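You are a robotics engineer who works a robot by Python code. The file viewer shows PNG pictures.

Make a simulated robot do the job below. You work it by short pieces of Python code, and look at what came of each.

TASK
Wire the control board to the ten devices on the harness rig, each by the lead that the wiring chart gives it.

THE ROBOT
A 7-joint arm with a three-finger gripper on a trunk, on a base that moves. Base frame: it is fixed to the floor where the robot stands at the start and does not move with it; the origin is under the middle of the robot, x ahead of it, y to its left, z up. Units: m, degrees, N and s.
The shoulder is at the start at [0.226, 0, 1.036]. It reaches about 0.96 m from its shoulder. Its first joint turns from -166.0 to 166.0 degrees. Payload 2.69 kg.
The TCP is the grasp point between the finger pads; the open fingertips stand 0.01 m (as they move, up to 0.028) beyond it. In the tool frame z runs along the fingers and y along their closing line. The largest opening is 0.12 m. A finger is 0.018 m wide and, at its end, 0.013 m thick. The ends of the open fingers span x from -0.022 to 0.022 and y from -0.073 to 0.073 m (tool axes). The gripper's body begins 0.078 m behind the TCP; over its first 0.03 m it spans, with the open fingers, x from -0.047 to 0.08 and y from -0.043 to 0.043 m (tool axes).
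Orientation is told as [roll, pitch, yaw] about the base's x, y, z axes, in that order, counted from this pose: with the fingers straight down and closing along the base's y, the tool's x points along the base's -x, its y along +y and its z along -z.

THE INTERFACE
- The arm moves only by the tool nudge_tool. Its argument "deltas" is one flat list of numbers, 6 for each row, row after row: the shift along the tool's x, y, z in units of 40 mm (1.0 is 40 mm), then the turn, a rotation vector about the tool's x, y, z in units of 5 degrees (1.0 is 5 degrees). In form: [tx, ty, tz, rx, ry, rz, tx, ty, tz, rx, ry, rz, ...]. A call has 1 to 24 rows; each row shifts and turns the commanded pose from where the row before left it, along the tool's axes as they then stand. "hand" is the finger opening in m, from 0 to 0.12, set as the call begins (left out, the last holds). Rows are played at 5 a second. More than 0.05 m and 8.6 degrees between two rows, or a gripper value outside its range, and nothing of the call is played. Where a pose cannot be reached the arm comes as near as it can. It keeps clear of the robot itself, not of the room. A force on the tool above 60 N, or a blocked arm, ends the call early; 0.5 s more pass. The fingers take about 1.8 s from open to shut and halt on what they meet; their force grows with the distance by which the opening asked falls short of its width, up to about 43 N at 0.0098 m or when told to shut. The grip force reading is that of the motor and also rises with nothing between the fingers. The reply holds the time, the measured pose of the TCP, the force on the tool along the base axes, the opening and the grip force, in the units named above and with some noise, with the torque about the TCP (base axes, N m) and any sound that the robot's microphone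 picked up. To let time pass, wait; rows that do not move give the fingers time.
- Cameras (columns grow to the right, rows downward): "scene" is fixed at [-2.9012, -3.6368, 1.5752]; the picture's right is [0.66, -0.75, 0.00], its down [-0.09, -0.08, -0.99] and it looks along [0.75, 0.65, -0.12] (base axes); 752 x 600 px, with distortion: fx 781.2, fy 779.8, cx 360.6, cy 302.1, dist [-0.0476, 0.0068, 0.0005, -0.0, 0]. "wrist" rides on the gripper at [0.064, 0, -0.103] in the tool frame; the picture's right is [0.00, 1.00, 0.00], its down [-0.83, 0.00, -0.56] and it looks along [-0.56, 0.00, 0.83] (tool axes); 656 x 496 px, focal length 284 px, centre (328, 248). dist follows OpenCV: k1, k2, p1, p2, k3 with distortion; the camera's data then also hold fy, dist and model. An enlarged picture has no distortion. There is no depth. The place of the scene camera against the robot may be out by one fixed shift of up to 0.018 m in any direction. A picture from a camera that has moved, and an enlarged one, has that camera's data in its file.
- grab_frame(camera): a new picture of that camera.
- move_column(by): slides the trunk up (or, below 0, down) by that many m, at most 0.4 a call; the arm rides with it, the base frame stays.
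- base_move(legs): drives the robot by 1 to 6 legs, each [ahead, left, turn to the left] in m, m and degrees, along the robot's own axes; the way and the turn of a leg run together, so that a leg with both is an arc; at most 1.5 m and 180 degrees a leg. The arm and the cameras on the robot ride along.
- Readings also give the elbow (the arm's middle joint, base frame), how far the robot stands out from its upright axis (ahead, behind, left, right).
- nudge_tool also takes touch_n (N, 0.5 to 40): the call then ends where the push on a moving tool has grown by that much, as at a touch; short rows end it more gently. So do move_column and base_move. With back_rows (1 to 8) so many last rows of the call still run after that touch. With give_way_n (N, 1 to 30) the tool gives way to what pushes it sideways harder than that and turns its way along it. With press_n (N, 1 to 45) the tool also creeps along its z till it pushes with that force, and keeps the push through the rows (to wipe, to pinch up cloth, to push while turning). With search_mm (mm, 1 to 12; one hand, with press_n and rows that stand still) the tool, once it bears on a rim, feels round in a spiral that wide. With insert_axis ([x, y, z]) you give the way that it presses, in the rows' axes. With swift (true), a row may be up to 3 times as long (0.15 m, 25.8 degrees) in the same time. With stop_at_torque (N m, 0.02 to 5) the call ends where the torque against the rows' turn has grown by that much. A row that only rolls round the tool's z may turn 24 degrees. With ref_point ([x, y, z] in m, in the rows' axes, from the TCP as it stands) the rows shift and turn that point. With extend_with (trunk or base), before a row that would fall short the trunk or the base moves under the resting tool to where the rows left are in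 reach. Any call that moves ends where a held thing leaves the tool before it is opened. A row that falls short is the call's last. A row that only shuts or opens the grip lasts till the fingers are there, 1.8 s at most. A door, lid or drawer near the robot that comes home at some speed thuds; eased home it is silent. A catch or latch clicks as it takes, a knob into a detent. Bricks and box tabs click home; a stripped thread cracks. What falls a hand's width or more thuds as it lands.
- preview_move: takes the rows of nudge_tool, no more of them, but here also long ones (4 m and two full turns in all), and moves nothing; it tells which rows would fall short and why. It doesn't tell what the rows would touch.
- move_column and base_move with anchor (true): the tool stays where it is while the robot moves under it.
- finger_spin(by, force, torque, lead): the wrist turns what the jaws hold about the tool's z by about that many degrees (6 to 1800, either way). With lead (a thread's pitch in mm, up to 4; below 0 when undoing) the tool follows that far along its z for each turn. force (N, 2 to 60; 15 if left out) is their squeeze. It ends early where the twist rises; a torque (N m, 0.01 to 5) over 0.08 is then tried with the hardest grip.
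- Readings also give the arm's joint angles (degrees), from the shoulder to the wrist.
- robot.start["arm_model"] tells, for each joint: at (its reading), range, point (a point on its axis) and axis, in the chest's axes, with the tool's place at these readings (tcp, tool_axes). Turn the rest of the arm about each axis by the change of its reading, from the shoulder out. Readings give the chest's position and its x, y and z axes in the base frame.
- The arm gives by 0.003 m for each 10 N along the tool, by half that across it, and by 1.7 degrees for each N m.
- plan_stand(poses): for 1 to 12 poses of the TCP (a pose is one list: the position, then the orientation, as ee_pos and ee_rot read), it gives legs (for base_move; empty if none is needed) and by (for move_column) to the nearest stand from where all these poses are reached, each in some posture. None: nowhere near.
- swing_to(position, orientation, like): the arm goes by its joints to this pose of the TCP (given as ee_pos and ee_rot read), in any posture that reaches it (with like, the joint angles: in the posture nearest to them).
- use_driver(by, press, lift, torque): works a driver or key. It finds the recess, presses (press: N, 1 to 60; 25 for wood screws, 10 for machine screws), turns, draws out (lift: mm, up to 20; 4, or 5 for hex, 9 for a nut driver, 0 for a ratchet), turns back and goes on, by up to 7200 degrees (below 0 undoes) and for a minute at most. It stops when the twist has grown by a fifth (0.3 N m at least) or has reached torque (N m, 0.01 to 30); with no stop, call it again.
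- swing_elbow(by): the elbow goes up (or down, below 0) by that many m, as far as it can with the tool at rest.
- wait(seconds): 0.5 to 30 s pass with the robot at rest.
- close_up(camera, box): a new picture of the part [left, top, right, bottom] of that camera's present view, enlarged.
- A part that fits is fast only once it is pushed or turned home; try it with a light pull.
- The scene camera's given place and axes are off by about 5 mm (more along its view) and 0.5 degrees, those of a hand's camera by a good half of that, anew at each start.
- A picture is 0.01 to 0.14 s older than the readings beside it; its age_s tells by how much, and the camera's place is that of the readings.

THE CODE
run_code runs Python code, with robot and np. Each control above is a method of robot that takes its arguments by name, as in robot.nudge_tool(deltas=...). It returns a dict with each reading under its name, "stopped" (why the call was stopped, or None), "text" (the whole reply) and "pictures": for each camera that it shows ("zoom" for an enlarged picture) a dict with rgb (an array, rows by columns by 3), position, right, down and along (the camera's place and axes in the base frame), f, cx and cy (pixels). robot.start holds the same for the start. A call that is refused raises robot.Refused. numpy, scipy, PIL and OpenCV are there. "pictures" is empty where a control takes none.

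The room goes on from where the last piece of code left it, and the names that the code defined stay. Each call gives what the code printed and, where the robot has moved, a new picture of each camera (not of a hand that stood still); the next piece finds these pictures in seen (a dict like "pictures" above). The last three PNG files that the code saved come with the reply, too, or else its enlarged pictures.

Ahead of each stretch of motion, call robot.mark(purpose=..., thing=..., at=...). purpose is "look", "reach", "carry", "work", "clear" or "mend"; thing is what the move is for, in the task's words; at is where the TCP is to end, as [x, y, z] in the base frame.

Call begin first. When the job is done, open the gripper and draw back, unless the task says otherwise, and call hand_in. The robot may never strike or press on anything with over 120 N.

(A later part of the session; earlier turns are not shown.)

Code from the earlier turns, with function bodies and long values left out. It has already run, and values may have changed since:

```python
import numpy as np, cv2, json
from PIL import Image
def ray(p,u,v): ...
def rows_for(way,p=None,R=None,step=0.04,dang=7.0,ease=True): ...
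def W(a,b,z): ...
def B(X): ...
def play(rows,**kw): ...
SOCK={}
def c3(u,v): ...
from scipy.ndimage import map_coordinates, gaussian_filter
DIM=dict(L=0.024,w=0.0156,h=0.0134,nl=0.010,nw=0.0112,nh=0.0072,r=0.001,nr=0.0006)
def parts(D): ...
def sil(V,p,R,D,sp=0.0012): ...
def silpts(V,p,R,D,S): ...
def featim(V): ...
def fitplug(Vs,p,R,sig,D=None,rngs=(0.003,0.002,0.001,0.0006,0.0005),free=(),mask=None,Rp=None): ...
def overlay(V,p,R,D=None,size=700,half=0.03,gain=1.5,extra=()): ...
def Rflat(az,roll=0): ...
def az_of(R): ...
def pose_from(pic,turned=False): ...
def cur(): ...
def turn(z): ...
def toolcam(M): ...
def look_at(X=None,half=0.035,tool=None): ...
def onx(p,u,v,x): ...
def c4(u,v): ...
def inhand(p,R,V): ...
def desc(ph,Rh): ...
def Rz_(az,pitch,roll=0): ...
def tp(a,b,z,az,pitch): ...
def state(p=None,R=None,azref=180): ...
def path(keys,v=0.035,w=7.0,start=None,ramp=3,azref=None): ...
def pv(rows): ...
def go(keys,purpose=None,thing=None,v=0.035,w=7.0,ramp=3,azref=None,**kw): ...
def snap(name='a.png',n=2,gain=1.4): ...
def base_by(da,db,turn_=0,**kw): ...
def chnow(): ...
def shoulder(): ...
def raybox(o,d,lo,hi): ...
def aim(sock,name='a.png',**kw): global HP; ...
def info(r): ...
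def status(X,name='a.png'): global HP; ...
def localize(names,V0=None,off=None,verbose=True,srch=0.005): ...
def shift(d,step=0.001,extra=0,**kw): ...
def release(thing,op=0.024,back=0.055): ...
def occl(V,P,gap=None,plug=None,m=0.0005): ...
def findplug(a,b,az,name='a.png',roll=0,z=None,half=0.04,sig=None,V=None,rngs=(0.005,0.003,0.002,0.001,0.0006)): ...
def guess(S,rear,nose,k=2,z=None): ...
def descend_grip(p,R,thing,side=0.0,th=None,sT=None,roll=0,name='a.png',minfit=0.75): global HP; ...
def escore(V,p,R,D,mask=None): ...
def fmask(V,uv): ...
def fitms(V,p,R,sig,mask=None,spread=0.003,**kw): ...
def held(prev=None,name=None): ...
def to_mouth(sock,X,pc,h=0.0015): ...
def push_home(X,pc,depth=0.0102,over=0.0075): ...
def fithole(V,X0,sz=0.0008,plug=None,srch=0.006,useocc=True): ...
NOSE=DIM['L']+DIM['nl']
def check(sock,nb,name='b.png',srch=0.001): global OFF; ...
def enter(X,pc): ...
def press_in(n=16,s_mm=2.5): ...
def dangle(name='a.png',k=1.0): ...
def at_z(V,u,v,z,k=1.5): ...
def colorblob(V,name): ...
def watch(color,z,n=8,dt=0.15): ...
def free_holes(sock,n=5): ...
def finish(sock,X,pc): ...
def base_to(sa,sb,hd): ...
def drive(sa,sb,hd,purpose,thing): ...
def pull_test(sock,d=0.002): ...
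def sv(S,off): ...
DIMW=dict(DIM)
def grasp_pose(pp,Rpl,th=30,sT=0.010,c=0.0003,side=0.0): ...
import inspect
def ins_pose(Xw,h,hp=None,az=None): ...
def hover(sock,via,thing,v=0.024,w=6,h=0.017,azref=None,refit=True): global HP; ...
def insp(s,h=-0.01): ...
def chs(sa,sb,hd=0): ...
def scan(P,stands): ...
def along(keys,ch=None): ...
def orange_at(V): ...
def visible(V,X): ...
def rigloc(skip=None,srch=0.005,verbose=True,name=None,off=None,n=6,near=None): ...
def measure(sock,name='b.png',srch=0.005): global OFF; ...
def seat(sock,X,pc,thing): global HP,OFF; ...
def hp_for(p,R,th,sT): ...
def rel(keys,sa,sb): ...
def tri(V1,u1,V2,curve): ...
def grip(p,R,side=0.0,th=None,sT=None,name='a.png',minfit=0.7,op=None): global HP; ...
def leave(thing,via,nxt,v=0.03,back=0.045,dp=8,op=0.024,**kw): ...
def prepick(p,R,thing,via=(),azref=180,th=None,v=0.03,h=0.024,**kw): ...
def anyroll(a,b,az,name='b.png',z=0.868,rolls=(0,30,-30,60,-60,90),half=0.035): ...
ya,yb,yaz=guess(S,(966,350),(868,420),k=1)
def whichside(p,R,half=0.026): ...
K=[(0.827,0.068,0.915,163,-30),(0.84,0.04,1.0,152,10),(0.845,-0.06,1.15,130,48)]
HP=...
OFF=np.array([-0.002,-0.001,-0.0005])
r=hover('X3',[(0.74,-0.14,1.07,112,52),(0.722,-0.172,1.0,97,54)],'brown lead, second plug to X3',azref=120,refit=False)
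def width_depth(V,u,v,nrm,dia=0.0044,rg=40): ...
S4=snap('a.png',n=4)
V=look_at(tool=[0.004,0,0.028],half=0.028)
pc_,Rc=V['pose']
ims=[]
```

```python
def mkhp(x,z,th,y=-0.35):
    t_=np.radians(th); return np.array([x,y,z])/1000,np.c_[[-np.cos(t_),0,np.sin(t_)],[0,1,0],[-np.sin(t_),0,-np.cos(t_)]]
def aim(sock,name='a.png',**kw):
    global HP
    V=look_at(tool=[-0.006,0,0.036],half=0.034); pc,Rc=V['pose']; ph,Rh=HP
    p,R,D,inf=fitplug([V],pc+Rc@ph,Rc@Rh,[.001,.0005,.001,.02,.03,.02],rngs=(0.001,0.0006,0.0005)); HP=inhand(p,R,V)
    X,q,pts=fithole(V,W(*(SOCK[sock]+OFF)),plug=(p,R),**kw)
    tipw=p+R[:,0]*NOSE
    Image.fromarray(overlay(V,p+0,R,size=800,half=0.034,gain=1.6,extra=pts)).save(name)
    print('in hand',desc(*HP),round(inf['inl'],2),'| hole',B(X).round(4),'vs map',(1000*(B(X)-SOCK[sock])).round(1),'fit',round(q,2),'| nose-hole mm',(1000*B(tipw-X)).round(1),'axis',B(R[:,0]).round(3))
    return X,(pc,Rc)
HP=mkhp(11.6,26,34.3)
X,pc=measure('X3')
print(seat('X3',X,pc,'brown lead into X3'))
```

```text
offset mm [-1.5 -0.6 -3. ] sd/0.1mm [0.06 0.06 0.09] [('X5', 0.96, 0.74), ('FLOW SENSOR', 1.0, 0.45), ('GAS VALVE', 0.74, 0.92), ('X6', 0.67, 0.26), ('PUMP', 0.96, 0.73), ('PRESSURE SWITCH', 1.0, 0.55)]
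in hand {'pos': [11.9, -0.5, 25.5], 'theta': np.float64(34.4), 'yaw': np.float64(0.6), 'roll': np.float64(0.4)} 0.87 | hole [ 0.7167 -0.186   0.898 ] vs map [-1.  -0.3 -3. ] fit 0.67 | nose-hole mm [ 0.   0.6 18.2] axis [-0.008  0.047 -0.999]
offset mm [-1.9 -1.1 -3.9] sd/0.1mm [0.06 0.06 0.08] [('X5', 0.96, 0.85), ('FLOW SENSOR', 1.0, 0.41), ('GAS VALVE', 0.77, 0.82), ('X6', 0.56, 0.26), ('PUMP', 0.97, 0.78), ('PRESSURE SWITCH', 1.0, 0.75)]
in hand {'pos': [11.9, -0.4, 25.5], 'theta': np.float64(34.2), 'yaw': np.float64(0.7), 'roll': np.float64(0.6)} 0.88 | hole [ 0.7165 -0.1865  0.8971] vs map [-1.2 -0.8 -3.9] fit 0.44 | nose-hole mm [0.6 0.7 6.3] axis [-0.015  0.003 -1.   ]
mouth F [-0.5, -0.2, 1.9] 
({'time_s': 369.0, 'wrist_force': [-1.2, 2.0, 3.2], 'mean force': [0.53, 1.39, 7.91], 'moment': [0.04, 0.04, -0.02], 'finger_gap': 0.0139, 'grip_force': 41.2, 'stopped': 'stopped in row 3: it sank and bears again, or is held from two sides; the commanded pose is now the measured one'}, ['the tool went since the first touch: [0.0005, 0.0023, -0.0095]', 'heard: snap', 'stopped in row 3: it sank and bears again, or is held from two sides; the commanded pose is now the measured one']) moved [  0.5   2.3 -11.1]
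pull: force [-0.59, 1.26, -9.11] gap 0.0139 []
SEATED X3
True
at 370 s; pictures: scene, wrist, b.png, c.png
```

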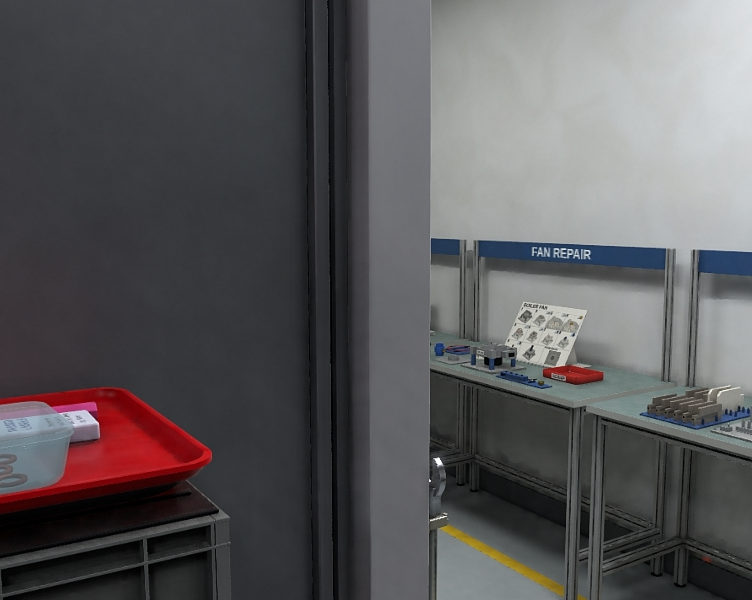

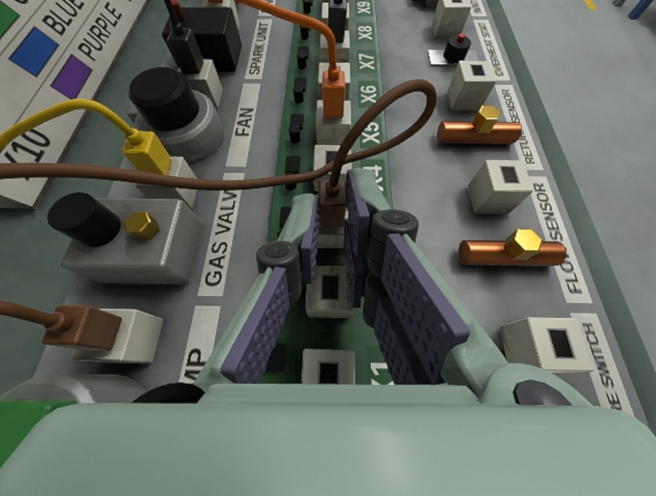

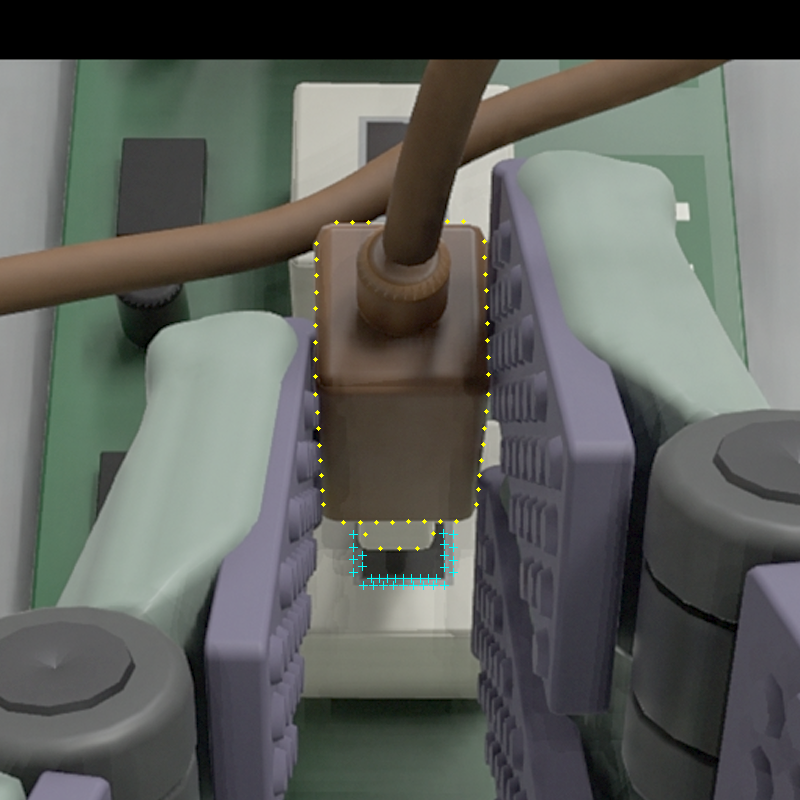

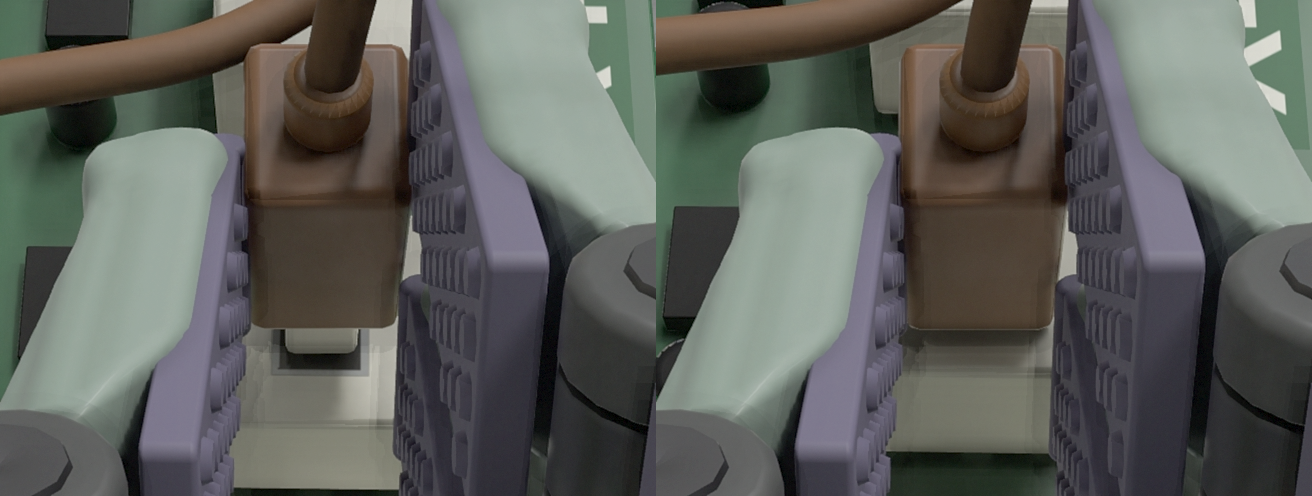

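```python
def pull_test(sock,d=0.0015):
    for i in range(3):
        p,R=cur(); r=play(np.vstack([rows_for([(p+[0,0,0.0015],R,0.001)],p,R),np.zeros((3,6))])); F=r.get('mean force')
        print('pull: force',F,'gap',r['finger_gap'],[l for l in r['text'].split('\n') if 'heard' in l])
        if F[2]<-1.5: break
    return F[2]
DIM.update(DIMW)
K=[(0.735,-0.085,0.995,115,42),(0.805,0.01,0.97,148,-8)]
along(K)
r=leave('brown lead',K,'yellow lead, second plug',dp=1)
if r is not None:
    AZ=180; S=snap('a.png',n=2); p,R,V=anyroll(ya,yb,yaz,z=0.867,rolls=(0,90))
```

```text
(0.735, -0.085, 0.995, 115, 42) 4 [74, 109, -75, 123, -105, 109, 109]
(0.805, 0.01, 0.97, 148, -8) 6 [55, 104, -77, 80, -71, 109, 61]
17 rows; t 377.1 tip [  0.8059   0.0061   0.9709 148.2275  -7.7404] F [0.4, -0.3, 0.2] gap 0.0242 0.1 q [55.1, 106.3, -80.0, 78.5, -68.9, 106.8, 59.5]  []
plug [ 0.842  -0.0022  0.8695] az 152.3 slope -1.2 roll 0.9 1.0 1.0
at 377 s; pictures: scene, wrist, a.png, b.png
```

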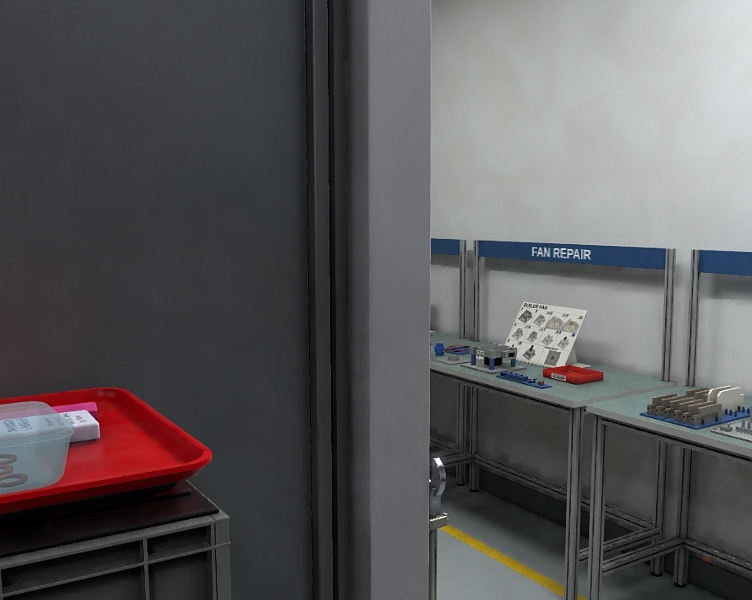

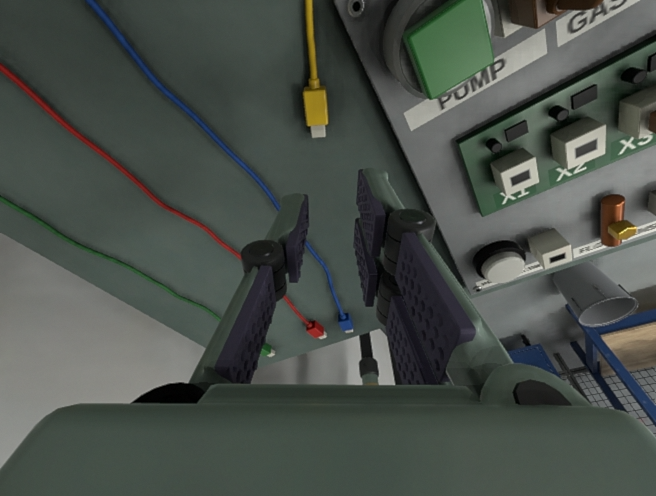

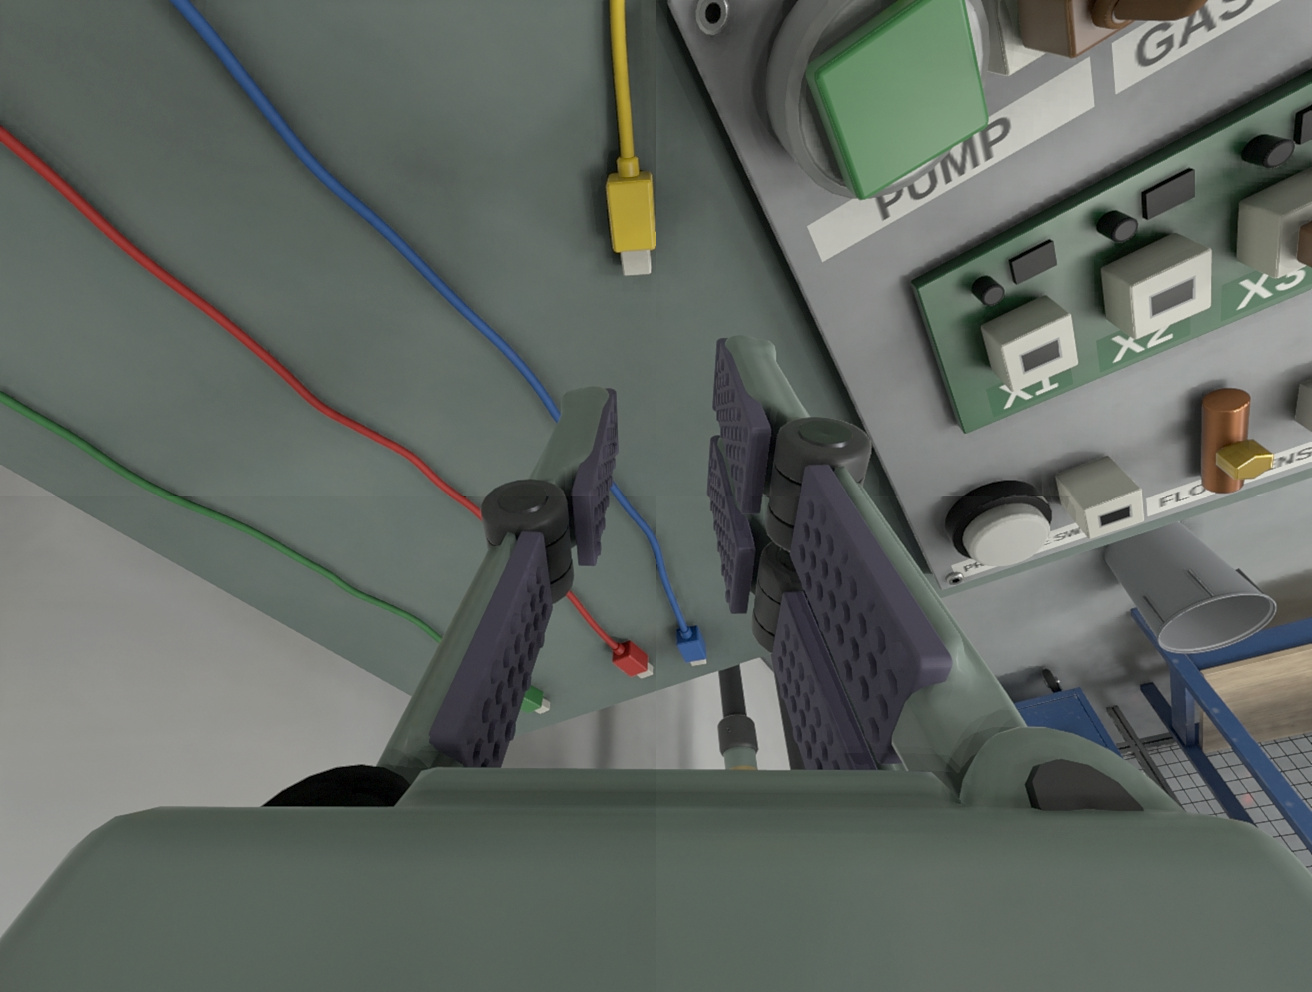

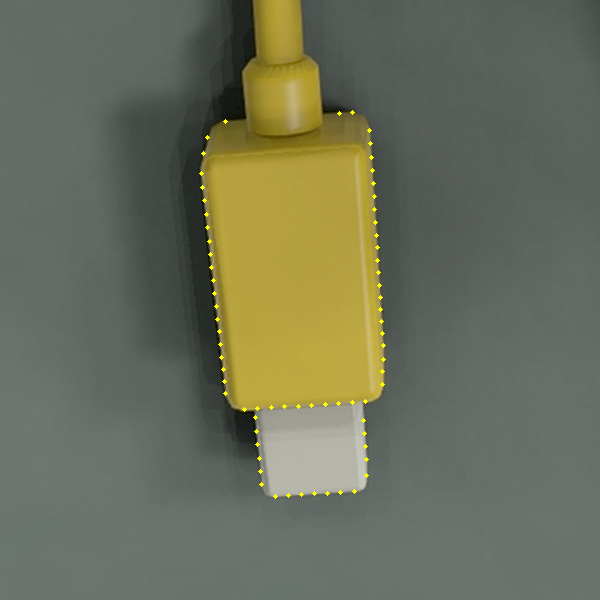

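```python
src=inspect.getsource(grip).replace("or inf['score']<0.5:\n        Image.fromarray(np.hstack([im1,overlay(V,p2,R2,size=600)]))","or inf['score']<0.66 or abs(desc(*inhand(p2,R2,V))['yaw'])>3.5:\n        Image.fromarray(np.hstack([im1,overlay(V,p2,R2,size=600)]))")
assert '0.66' in src; GRIPSRC=src; exec(src)
R=Rflat(az_of(R))
r=prepick(p,R,'yellow lead, second plug')
if r is not None: print(grip(p,R))
```

```text
6 rows; t 378.8 tip [  0.8302   0.003    0.898  152.3517 -32.4092] F [-0.2, -0.5, 0.6] gap 0.0242 0.1 q [33.0, 105.1, -114.4, 38.3, -45.0, 115.7, 32.1]  []
to go [  1.9  -0.7 -25.1] turn 0.4 fit 1.0 1.0 plug [ 0.842  -0.0029  0.8687] up [-0.  0.  1.]
 F [0.54, -0.1, -0.05]
left: along 0.5 across -0.8 z -0.9 1.0 0.97 {'pos': [11.5, -0.8, 27.7], 'theta': np.float64(31.8), 'yaw': np.float64(-0.0), 'roll': np.float64(-0.0)}
({'time_s': 382.2, 'wrist_force': [1.2, -1.1, 0.7], 'mean force': [-0.17, -0.09, -0.07], 'moment': [0.0, -0.01, -0.02], 'finger_gap': 0.0163, 'grip_force': 42.8}, [])
in hand {'pos': [10.9, -0.4, 29.2], 'theta': np.float64(31.2), 'yaw': np.float64(0.6), 'roll': np.float64(0.2)} 0.87 0.92
True
at 382 s; pictures: scene, wrist, a.png
```

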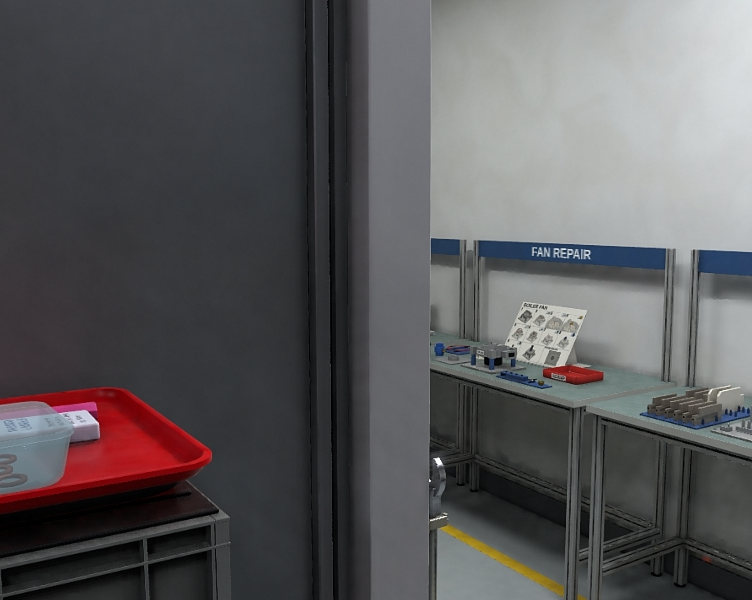

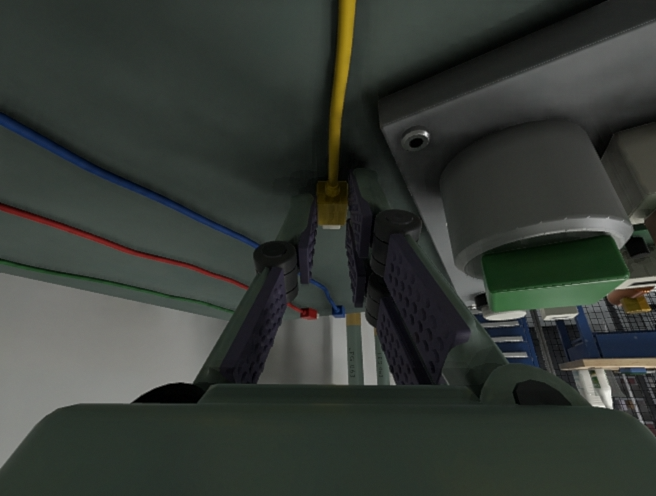

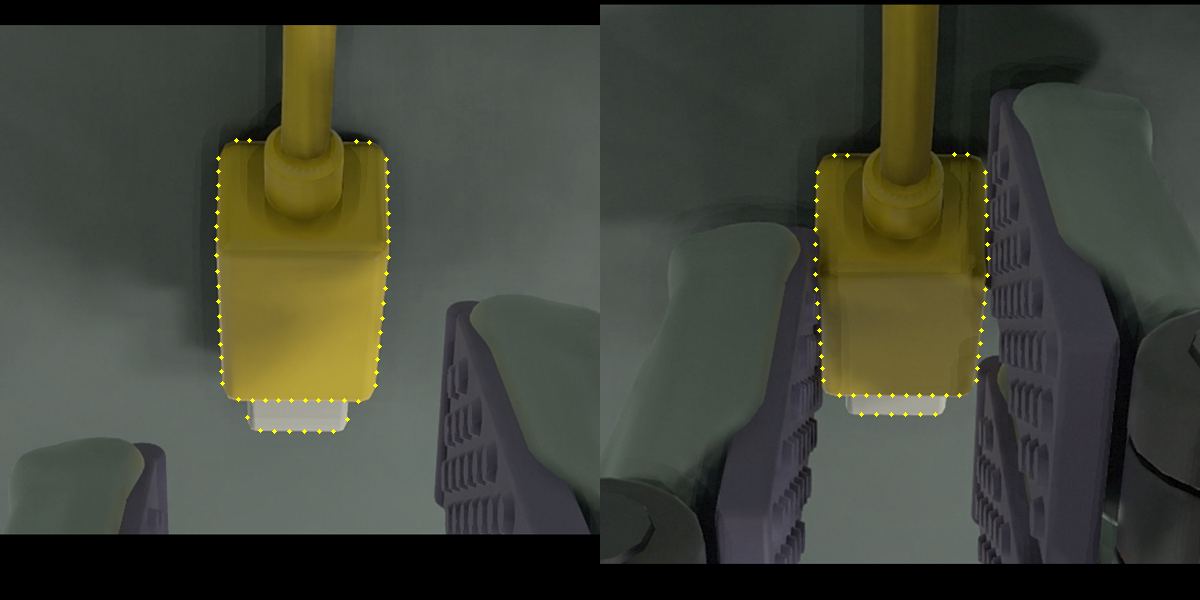

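```python
K=[(0.834,0.002,0.915,153,-26),(0.855,-0.02,1.02,162,16),(0.85,-0.08,1.15,175,50)]
kx=state(*ins_pose(W(*(SOCK['X1']+OFF)),-0.012))
K5=[(0.77,-0.095,1.10,180,58),(0.712,-0.102,1.0,181,59),tuple(kx)]
along(K+K5); print(pv(path(K+K5,0.028,6,azref=160)[0]))
r=go(K,'carry','yellow lead, second plug to X1',v=0.028,w=6,azref=160)
if r is not None: S=snap('a.png',n=2)
```

```text
(0.834, 0.002, 0.915, 153, -26) 4 [39, 109, -108, 49, -49, 110, 37]
(0.855, -0.02, 1.02, 162, 16) 10 [59, 103, -68, 88, -90, 102, 48]
(0.85, -0.08, 1.15, 175, 50) 21 [71, 92, -46, 104, -107, 91, 31]
(0.77, -0.095, 1.1, 180, 58) 23 [96, 88, -54, 124, -98, 70, 30]
(0.712, -0.102, 1.0, 181, 59) 9 [121, 102, -76, 138, -97, 35, 30]
(np.float64(0.7077877187715969), np.float64(-0.10330990174763002), np.float64(0.909801257143684), np.float64(180.9), np.float64(58.795395015134574)) 6 [71, 23, -22, 141, -130, 103, -9]
every row is in reach
17 rows; t 386.1 tip [  0.8495  -0.0814   1.1487 174.3722  50.0008] F [0.3, -0.3, -0.4] gap 0.0163 42.7 q [81.4, 105.2, -58.2, 103.7, -93.9, 73.9, 34.6]  []
at 386 s; pictures: scene, wrist, a.png
```

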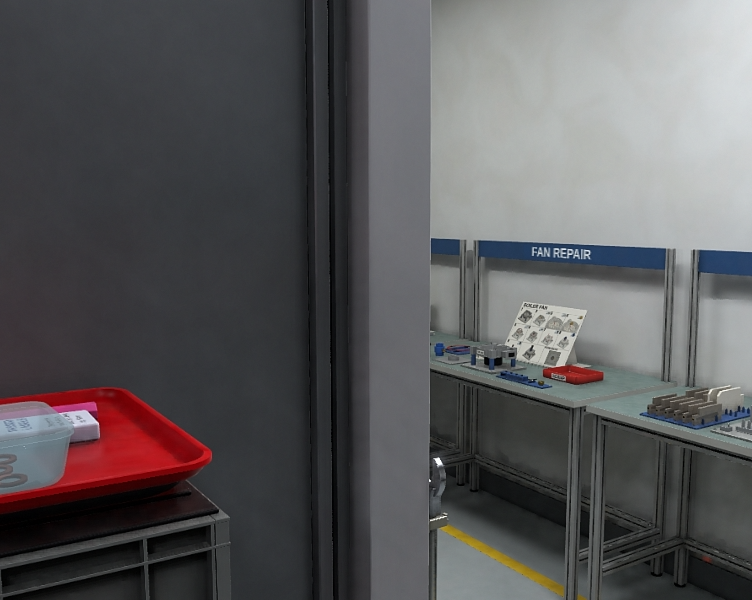

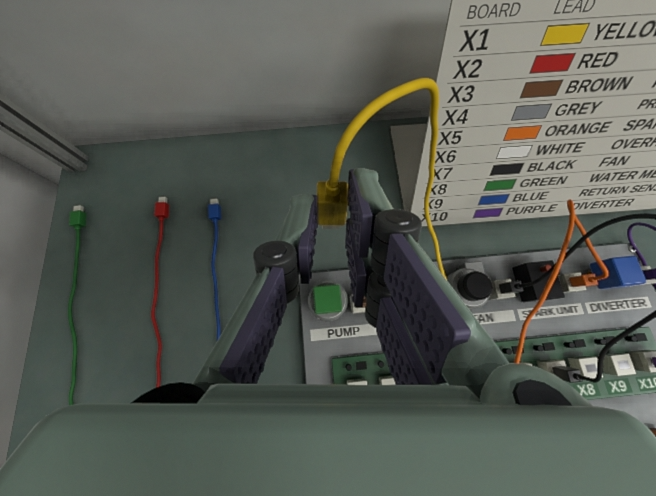

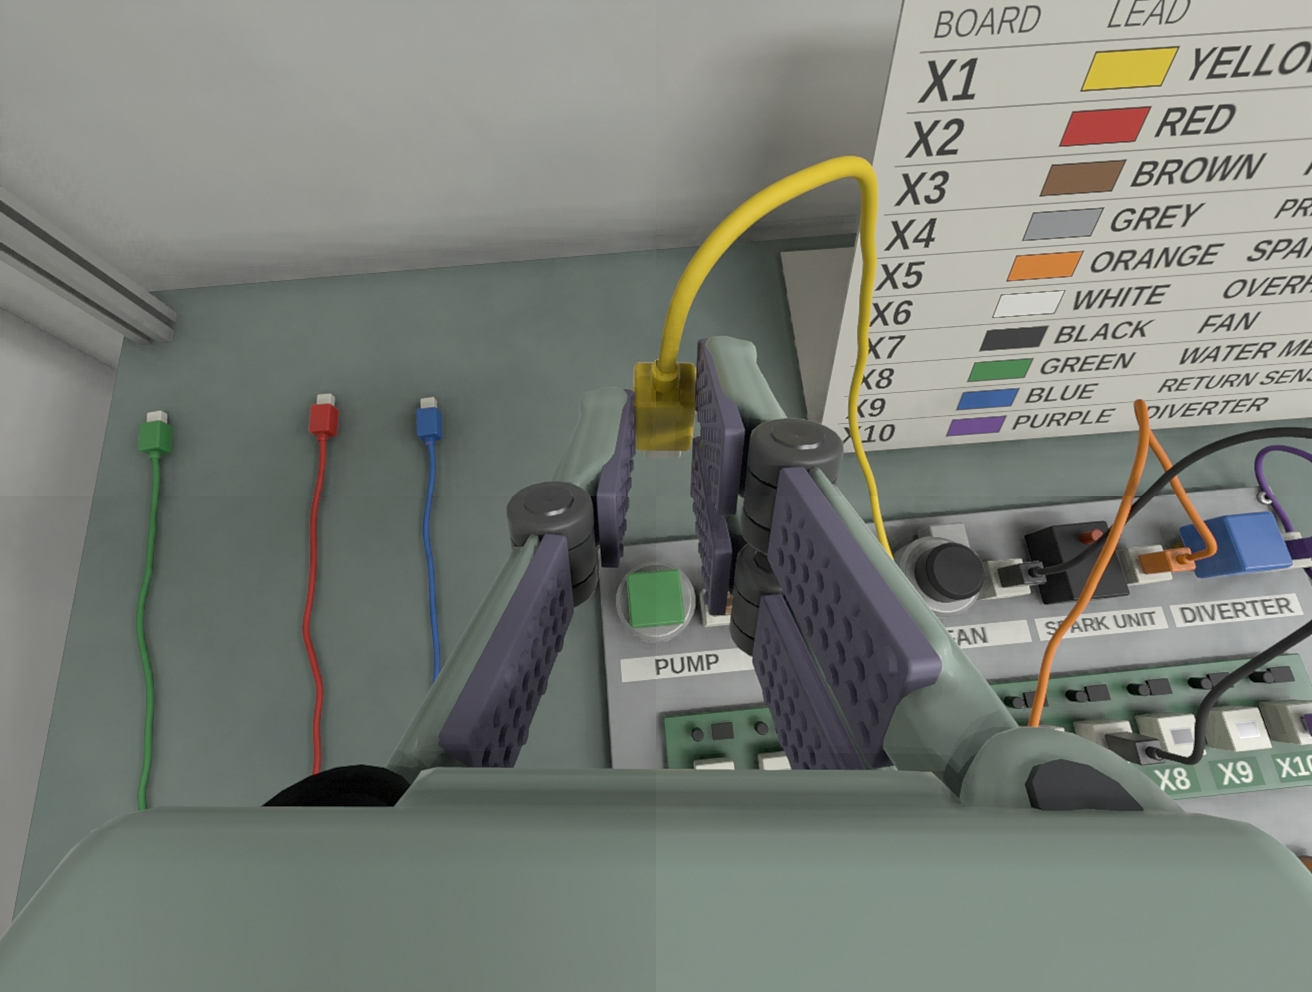

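```python
OFF=np.array([-0.001,-0.001,-0.001])
r=hover('X1',[(0.77,-0.092,1.10,180,57),(0.714,-0.102,1.0,181,59)],'yellow lead, second plug to X1')
if r is not None:
    S=snap('a.png',n=2)
    X,pc=measure('X1')
```

```text
in hand {'pos': [10.4, -0.3, 30.8], 'theta': np.float64(29.9), 'yaw': np.float64(0.3), 'roll': np.float64(0.3)} 0.83 0.91
14 rows; t 389.4 tip [  0.7078  -0.1056   0.9408 181.8184  59.9077] F [0.0, 1.1, -0.6] gap 0.0163 42.8 q [115.7, 68.5, -73.8, 140.1, -111.6, 59.6, 19.7]  []
offset mm [ 0.1 -2.7 -2.7] sd/0.1mm [0.1  0.14 0.16] [('X3', 0.89, 0.7), ('PUMP', 0.93, 0.39), ('X4', 0.68, 0.23), ('GAS VALVE', 1.0, 0.71), ('X5', 0.81, 0.56)]
in hand {'pos': [10.5, -0.2, 30.4], 'theta': np.float64(30.6), 'yaw': np.float64(0.1), 'roll': np.float64(0.3)} 0.87 | hole [ 0.7166 -0.1036  0.8984] vs map [ 0.2 -1.5 -2.6] fit 0.92 | nose-hole mm [-1.2 -1.8 16.9] axis [ 0.009 -0.007 -1.   ]
at 389 s; pictures: scene, wrist, a.png, b.png
```

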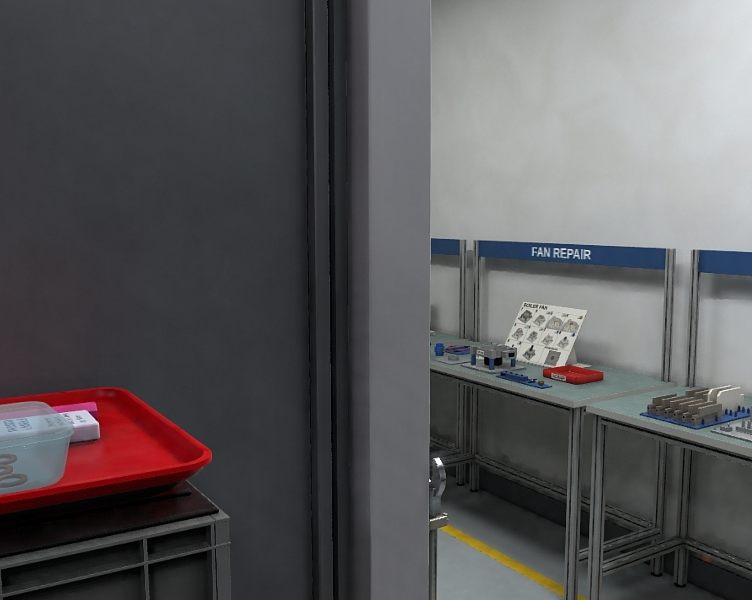

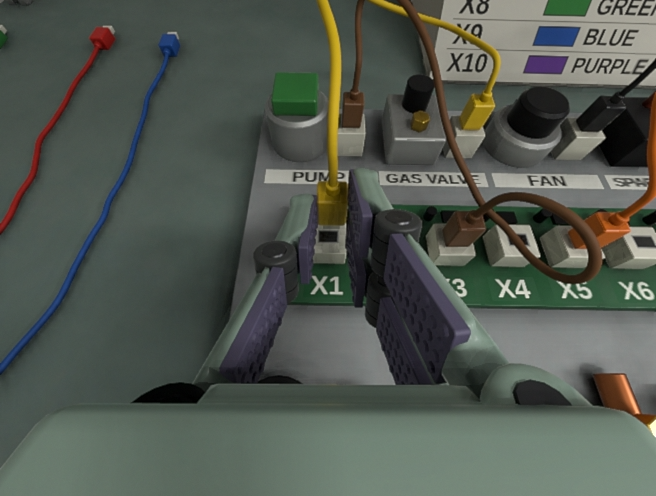

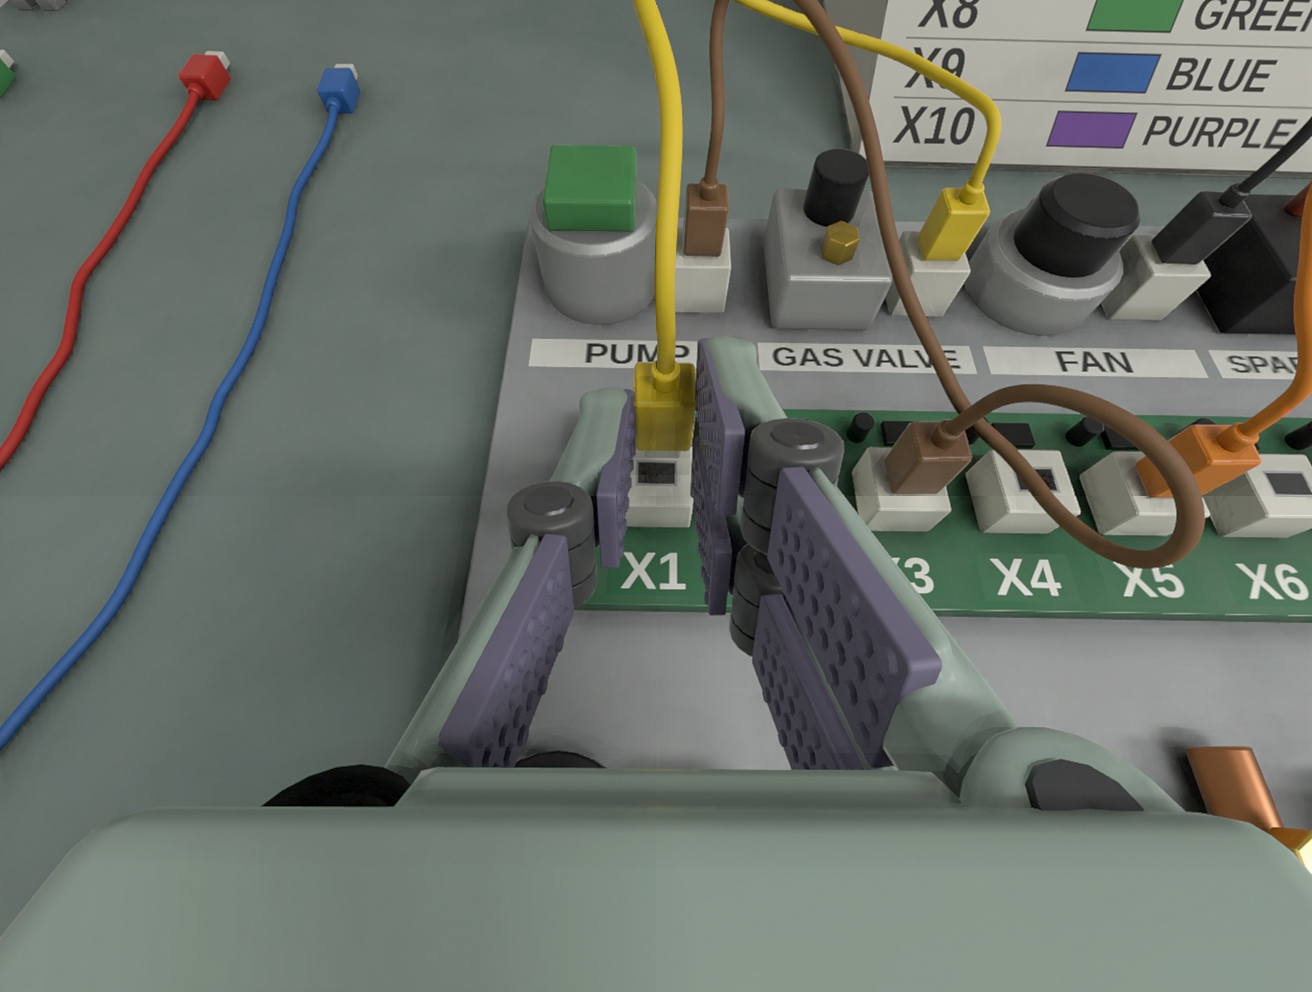

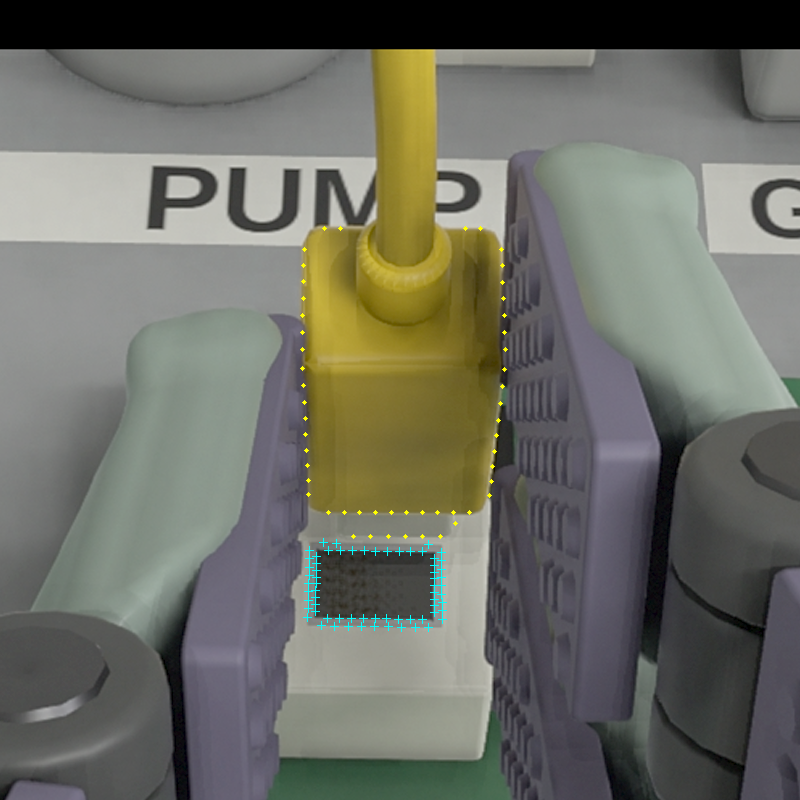

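```python
SX1=S
print(seat('X1',X,pc,'yellow lead into X1'))
```

```text
offset mm [ 0.2 -2.5 -3.5] sd/0.1mm [0.1  0.14 0.15] [('X3', 0.92, 0.59), ('PUMP', 0.91, 0.09), ('X4', 0.68, 0.31), ('GAS VALVE', 1.0, 0.76), ('X5', 0.75, 0.41)]
in hand {'pos': [10.5, -0.2, 30.4], 'theta': np.float64(30.3), 'yaw': np.float64(-0.2), 'roll': np.float64(0.6)} 0.85 | hole [ 0.7168 -0.1037  0.8976] vs map [ 0.4 -1.6 -3.4] fit 0.53 | nose-hole mm [-0.6  1.4  5.5] axis [-0.006  0.005 -1.   ]
mouth F [2.3, -0.8, 1.7] 
({'time_s': 395.9, 'wrist_force': [-0.7, 1.1, 1.6], 'mean force': [0.33, -0.11, 7.11], 'moment': [-0.01, -0.01, 0.0], 'finger_gap': 0.0163, 'grip_force': 42.7, 'stopped': 'stopped in row 3: it sank and bears again, or is held from two sides; the commanded pose is now the measured one'}, ['the tool went since the first touch: [-0.0016, 0.0006, -0.0084]', 'heard: snap', 'stopped in row 3: it sank and bears again, or is held from two sides; the commanded pose is now the measured one']) moved [-1.2  0.1 -9.8]
pull: force [-2.95, 1.08, -3.84] gap 0.0163 []
SEATED X1
True
at 397 s; pictures: scene, wrist, b.png, c.png
```

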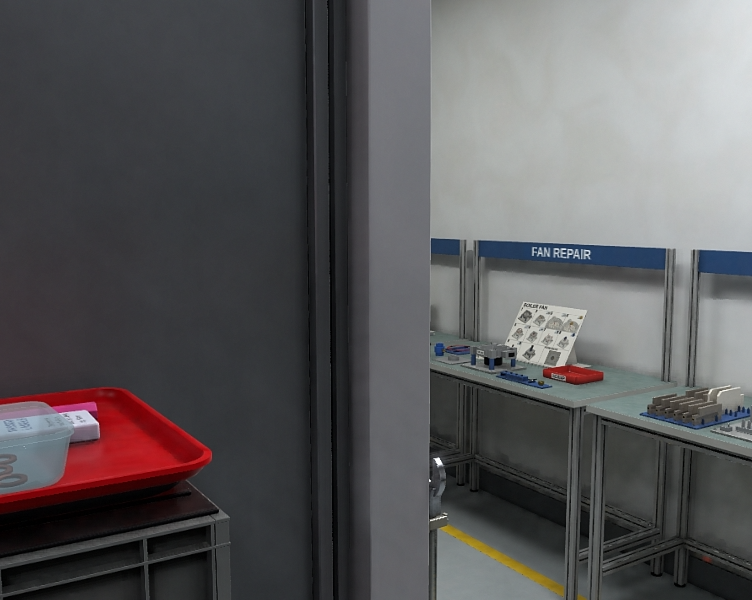

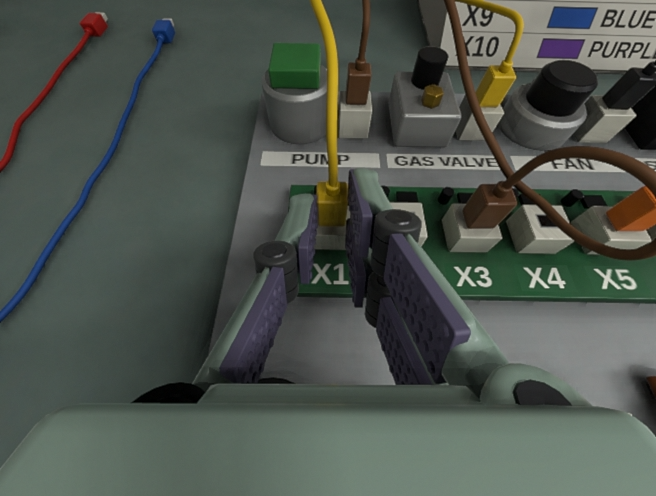

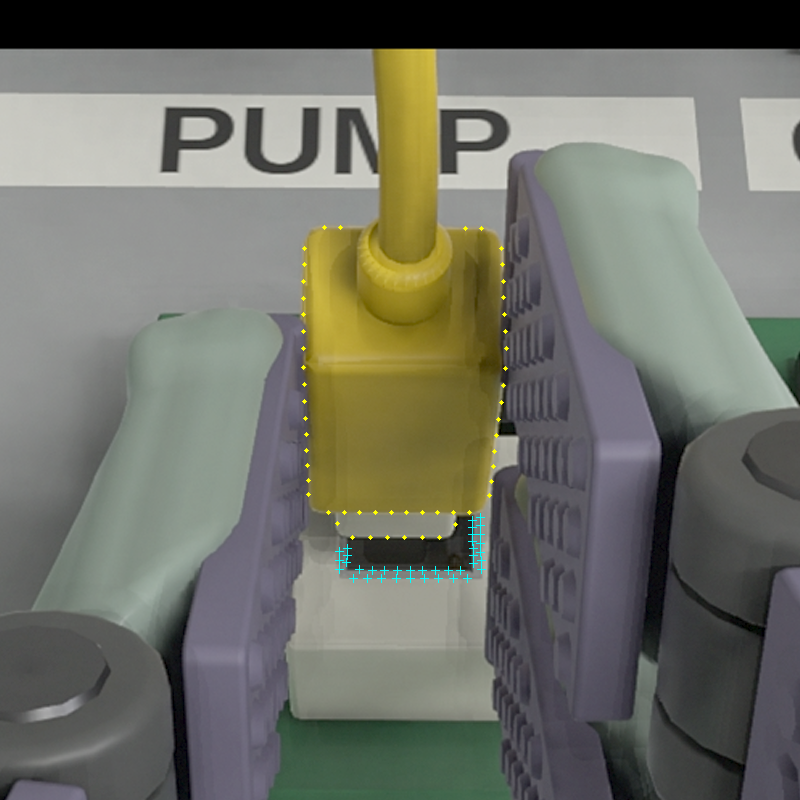

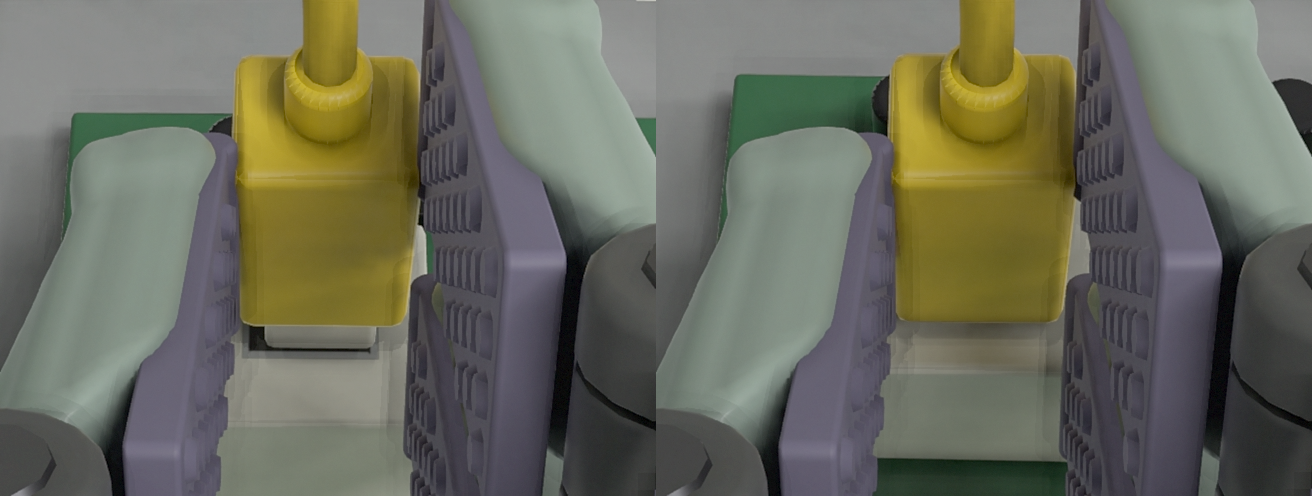

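```python
KR=[(0.586,0.168,0.873,183,-32),(0.68,0.17,1.02,182,15),(0.82,0.165,1.15,182,48),(0.92,0.16,1.25,182,60),(0.72,0.1,1.28,180,58),(0.54,0.06,1.24,180,50),(0.59,0.06,1.15,180,52),(0.63,0.02,1.09,180,55),(0.64,-0.07,1.03,180,57),(0.675,-0.135,0.985,181,58),(0.708,-0.144,0.91,181,59)]
for st in ((0.15,0.1,0),(0.1,0.1,0),(0.1,0.0,0)):
    print(st); along(KR,chs(*st))
K=[(0.68,-0.02,1.0,180,35),(0.74,0.17,0.99,182,-5)]
print(pv(path([(0.67,-0.103,0.94,181,52)]+K+rel(KR,0.13,0.1),0.04,8,azref=180)[0]))
```

```text
(0.15, 0.1, 0)
(0.586, 0.168, 0.873, 183, -32) 7 [34, 106, -99, 84, -51, 106, 46]
(0.68, 0.17, 1.02, 182, 15) 10 [42, 103, -65, 98, -86, 104, 56]
(0.82, 0.165, 1.15, 182, 48) 17 [33, 96, -51, 90, -123, 98, 43]
(0.92, 0.16, 1.25, 182, 60) 16 [16, 97, -36, 65, -145, 89, 23]
(0.72, 0.1, 1.28, 180, 58) 10 [43, 103, -37, 100, -118, 105, 43]
(0.54, 0.06, 1.24, 180, 50) 5 [67, 106, -26, 120, -86, 110, 57]
(0.59, 0.06, 1.15, 180, 52) 15 [71, 98, -39, 131, -96, 98, 59]
(0.63, 0.02, 1.09, 180, 55) 13 [84, 98, -53, 134, -103, 77, 56]
(0.64, -0.07, 1.03, 180, 57) 13 [101, 99, -68, 134, -106, 54, 46]
(0.675, -0.135, 0.985, 181, 58) 22 [99, 88, -74, 125, -110, 52, 31]
(0.708, -0.144, 0.91, 181, 59) 26 [97, 86, -86, 121, -121, 42, 35]
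(0.1, 0.1, 0)
(0.586, 0.168, 0.873, 183, -32) 6 [27, 107, -105, 69, -50, 108, 38]
(0.68, 0.17, 1.02, 182, 15) 10 [37, 103, -68, 88, -89, 103, 50]
(0.82, 0.165, 1.15, 182, 48) 18 [26, 95, -49, 78, -129, 95, 35]
(0.92, 0.16, 1.25, 182, 60) 12 [9, 101, -33, 47, -150, 80, 16]
(0.72, 0.1, 1.28, 180, 58) 12 [37, 101, -37, 92, -125, 103, 37]
(0.54, 0.06, 1.24, 180, 50) 7 [63, 106, -31, 115, -92, 107, 53]
(0.59, 0.06, 1.15, 180, 52) 15 [64, 95, -42, 125, -104, 100, 54]
(0.63, 0.02, 1.09, 180, 55) 20 [74, 92, -54, 127, -111, 83, 51]
(0.64, -0.07, 1.03, 180, 57) 20 [90, 92, -68, 127, -111, 62, 43]
(0.675, -0.135, 0.985, 181, 58) 30 [89, 81, -70, 117, -114, 59, 28]
(0.708, -0.144, 0.91, 181, 59) 34 [88, 78, -80, 113, -122, 49, 29]
(0.1, 0.0, 0)
(0.586, 0.168, 0.873, 183, -32) 7 [14, 106, -106, 62, -47, 107, 44]
(0.68, 0.17, 1.02, 182, 15) 9 [23, 102, -67, 82, -94, 106, 57]
(0.82, 0.165, 1.15, 182, 48) 17 [15, 96, -50, 73, -134, 97, 41]
(0.92, 0.16, 1.25, 182, 60) 9 [-1, 104, -37, 39, -154, 78, 22]
(0.72, 0.1, 1.28, 180, 58) 8 [24, 103, -40, 90, -132, 107, 43]
(0.54, 0.06, 1.24, 180, 50) 2 [49, 111, -35, 115, -96, 112, 66]
(0.59, 0.06, 1.15, 180, 52) 9 [52, 104, -47, 124, -105, 102, 68]
(0.63, 0.02, 1.09, 180, 55) 18 [57, 93, -54, 129, -117, 96, 63]
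(0.64, -0.07, 1.03, 180, 57) 15 [79, 95, -67, 132, -119, 71, 60]
(0.675, -0.135, 0.985, 181, 58) 21 [84, 90, -75, 126, -123, 60, 49]
(0.708, -0.144, 0.91, 181, 59) 25 [82, 87, -87, 122, -135, 52, 53]
every row is in reach
at 397 s; pictures: scene, wrist
```

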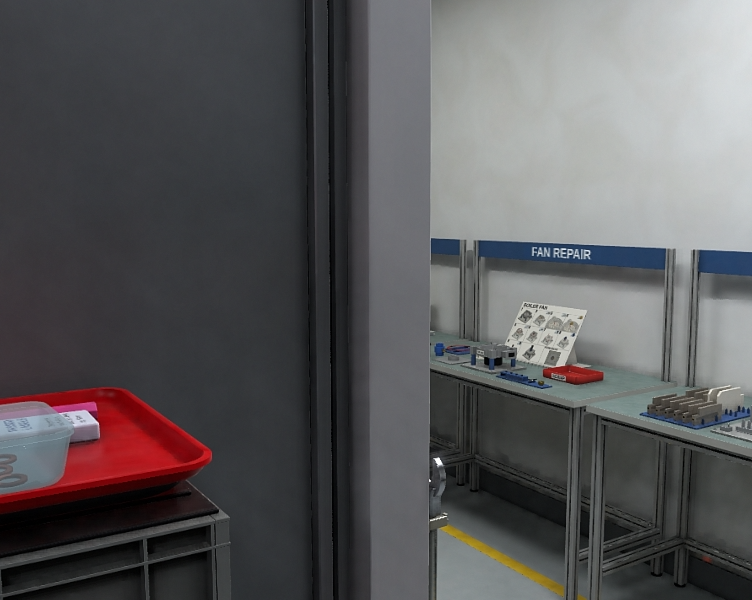

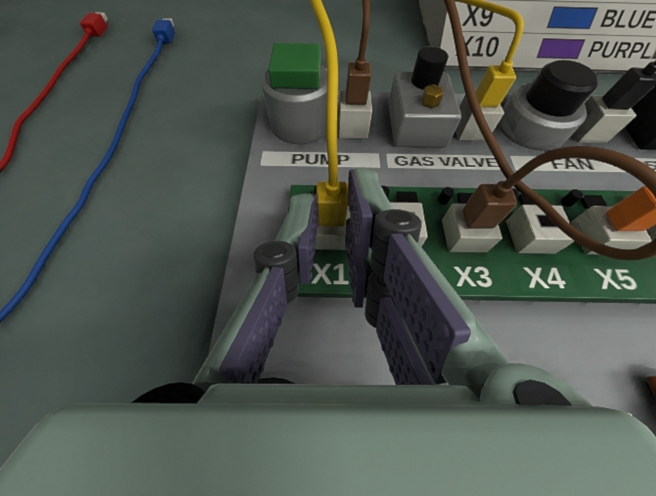

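```python
r=leave('yellow lead',[(0.675,-0.03,0.995,180,35),(0.745,0.19,0.985,182,-6)],'red lead, near plug',back=0.04)
if r is not None:
    r=drive(0.13,0.10,0,'reach','red lead, near plug')
    S=snap('a.png',n=2)
```

```text
15 rows; t 402.6 tip [  0.7419   0.1892   0.9875 182.2691  -5.8551] F [0.9, 0.6, -0.3] gap 0.0237 0.1 q [45.6, 114.0, -79.3, 96.4, -59.8, 100.3, 52.7]  []
base [-0.0543, 0.1228, -18.4] t 404.6 shoulder [0.132 0.103 1.039] tip [  0.5864   0.1598   0.9878 182.4337  -5.7832]
at 405 s; pictures: scene, wrist, a.png
```

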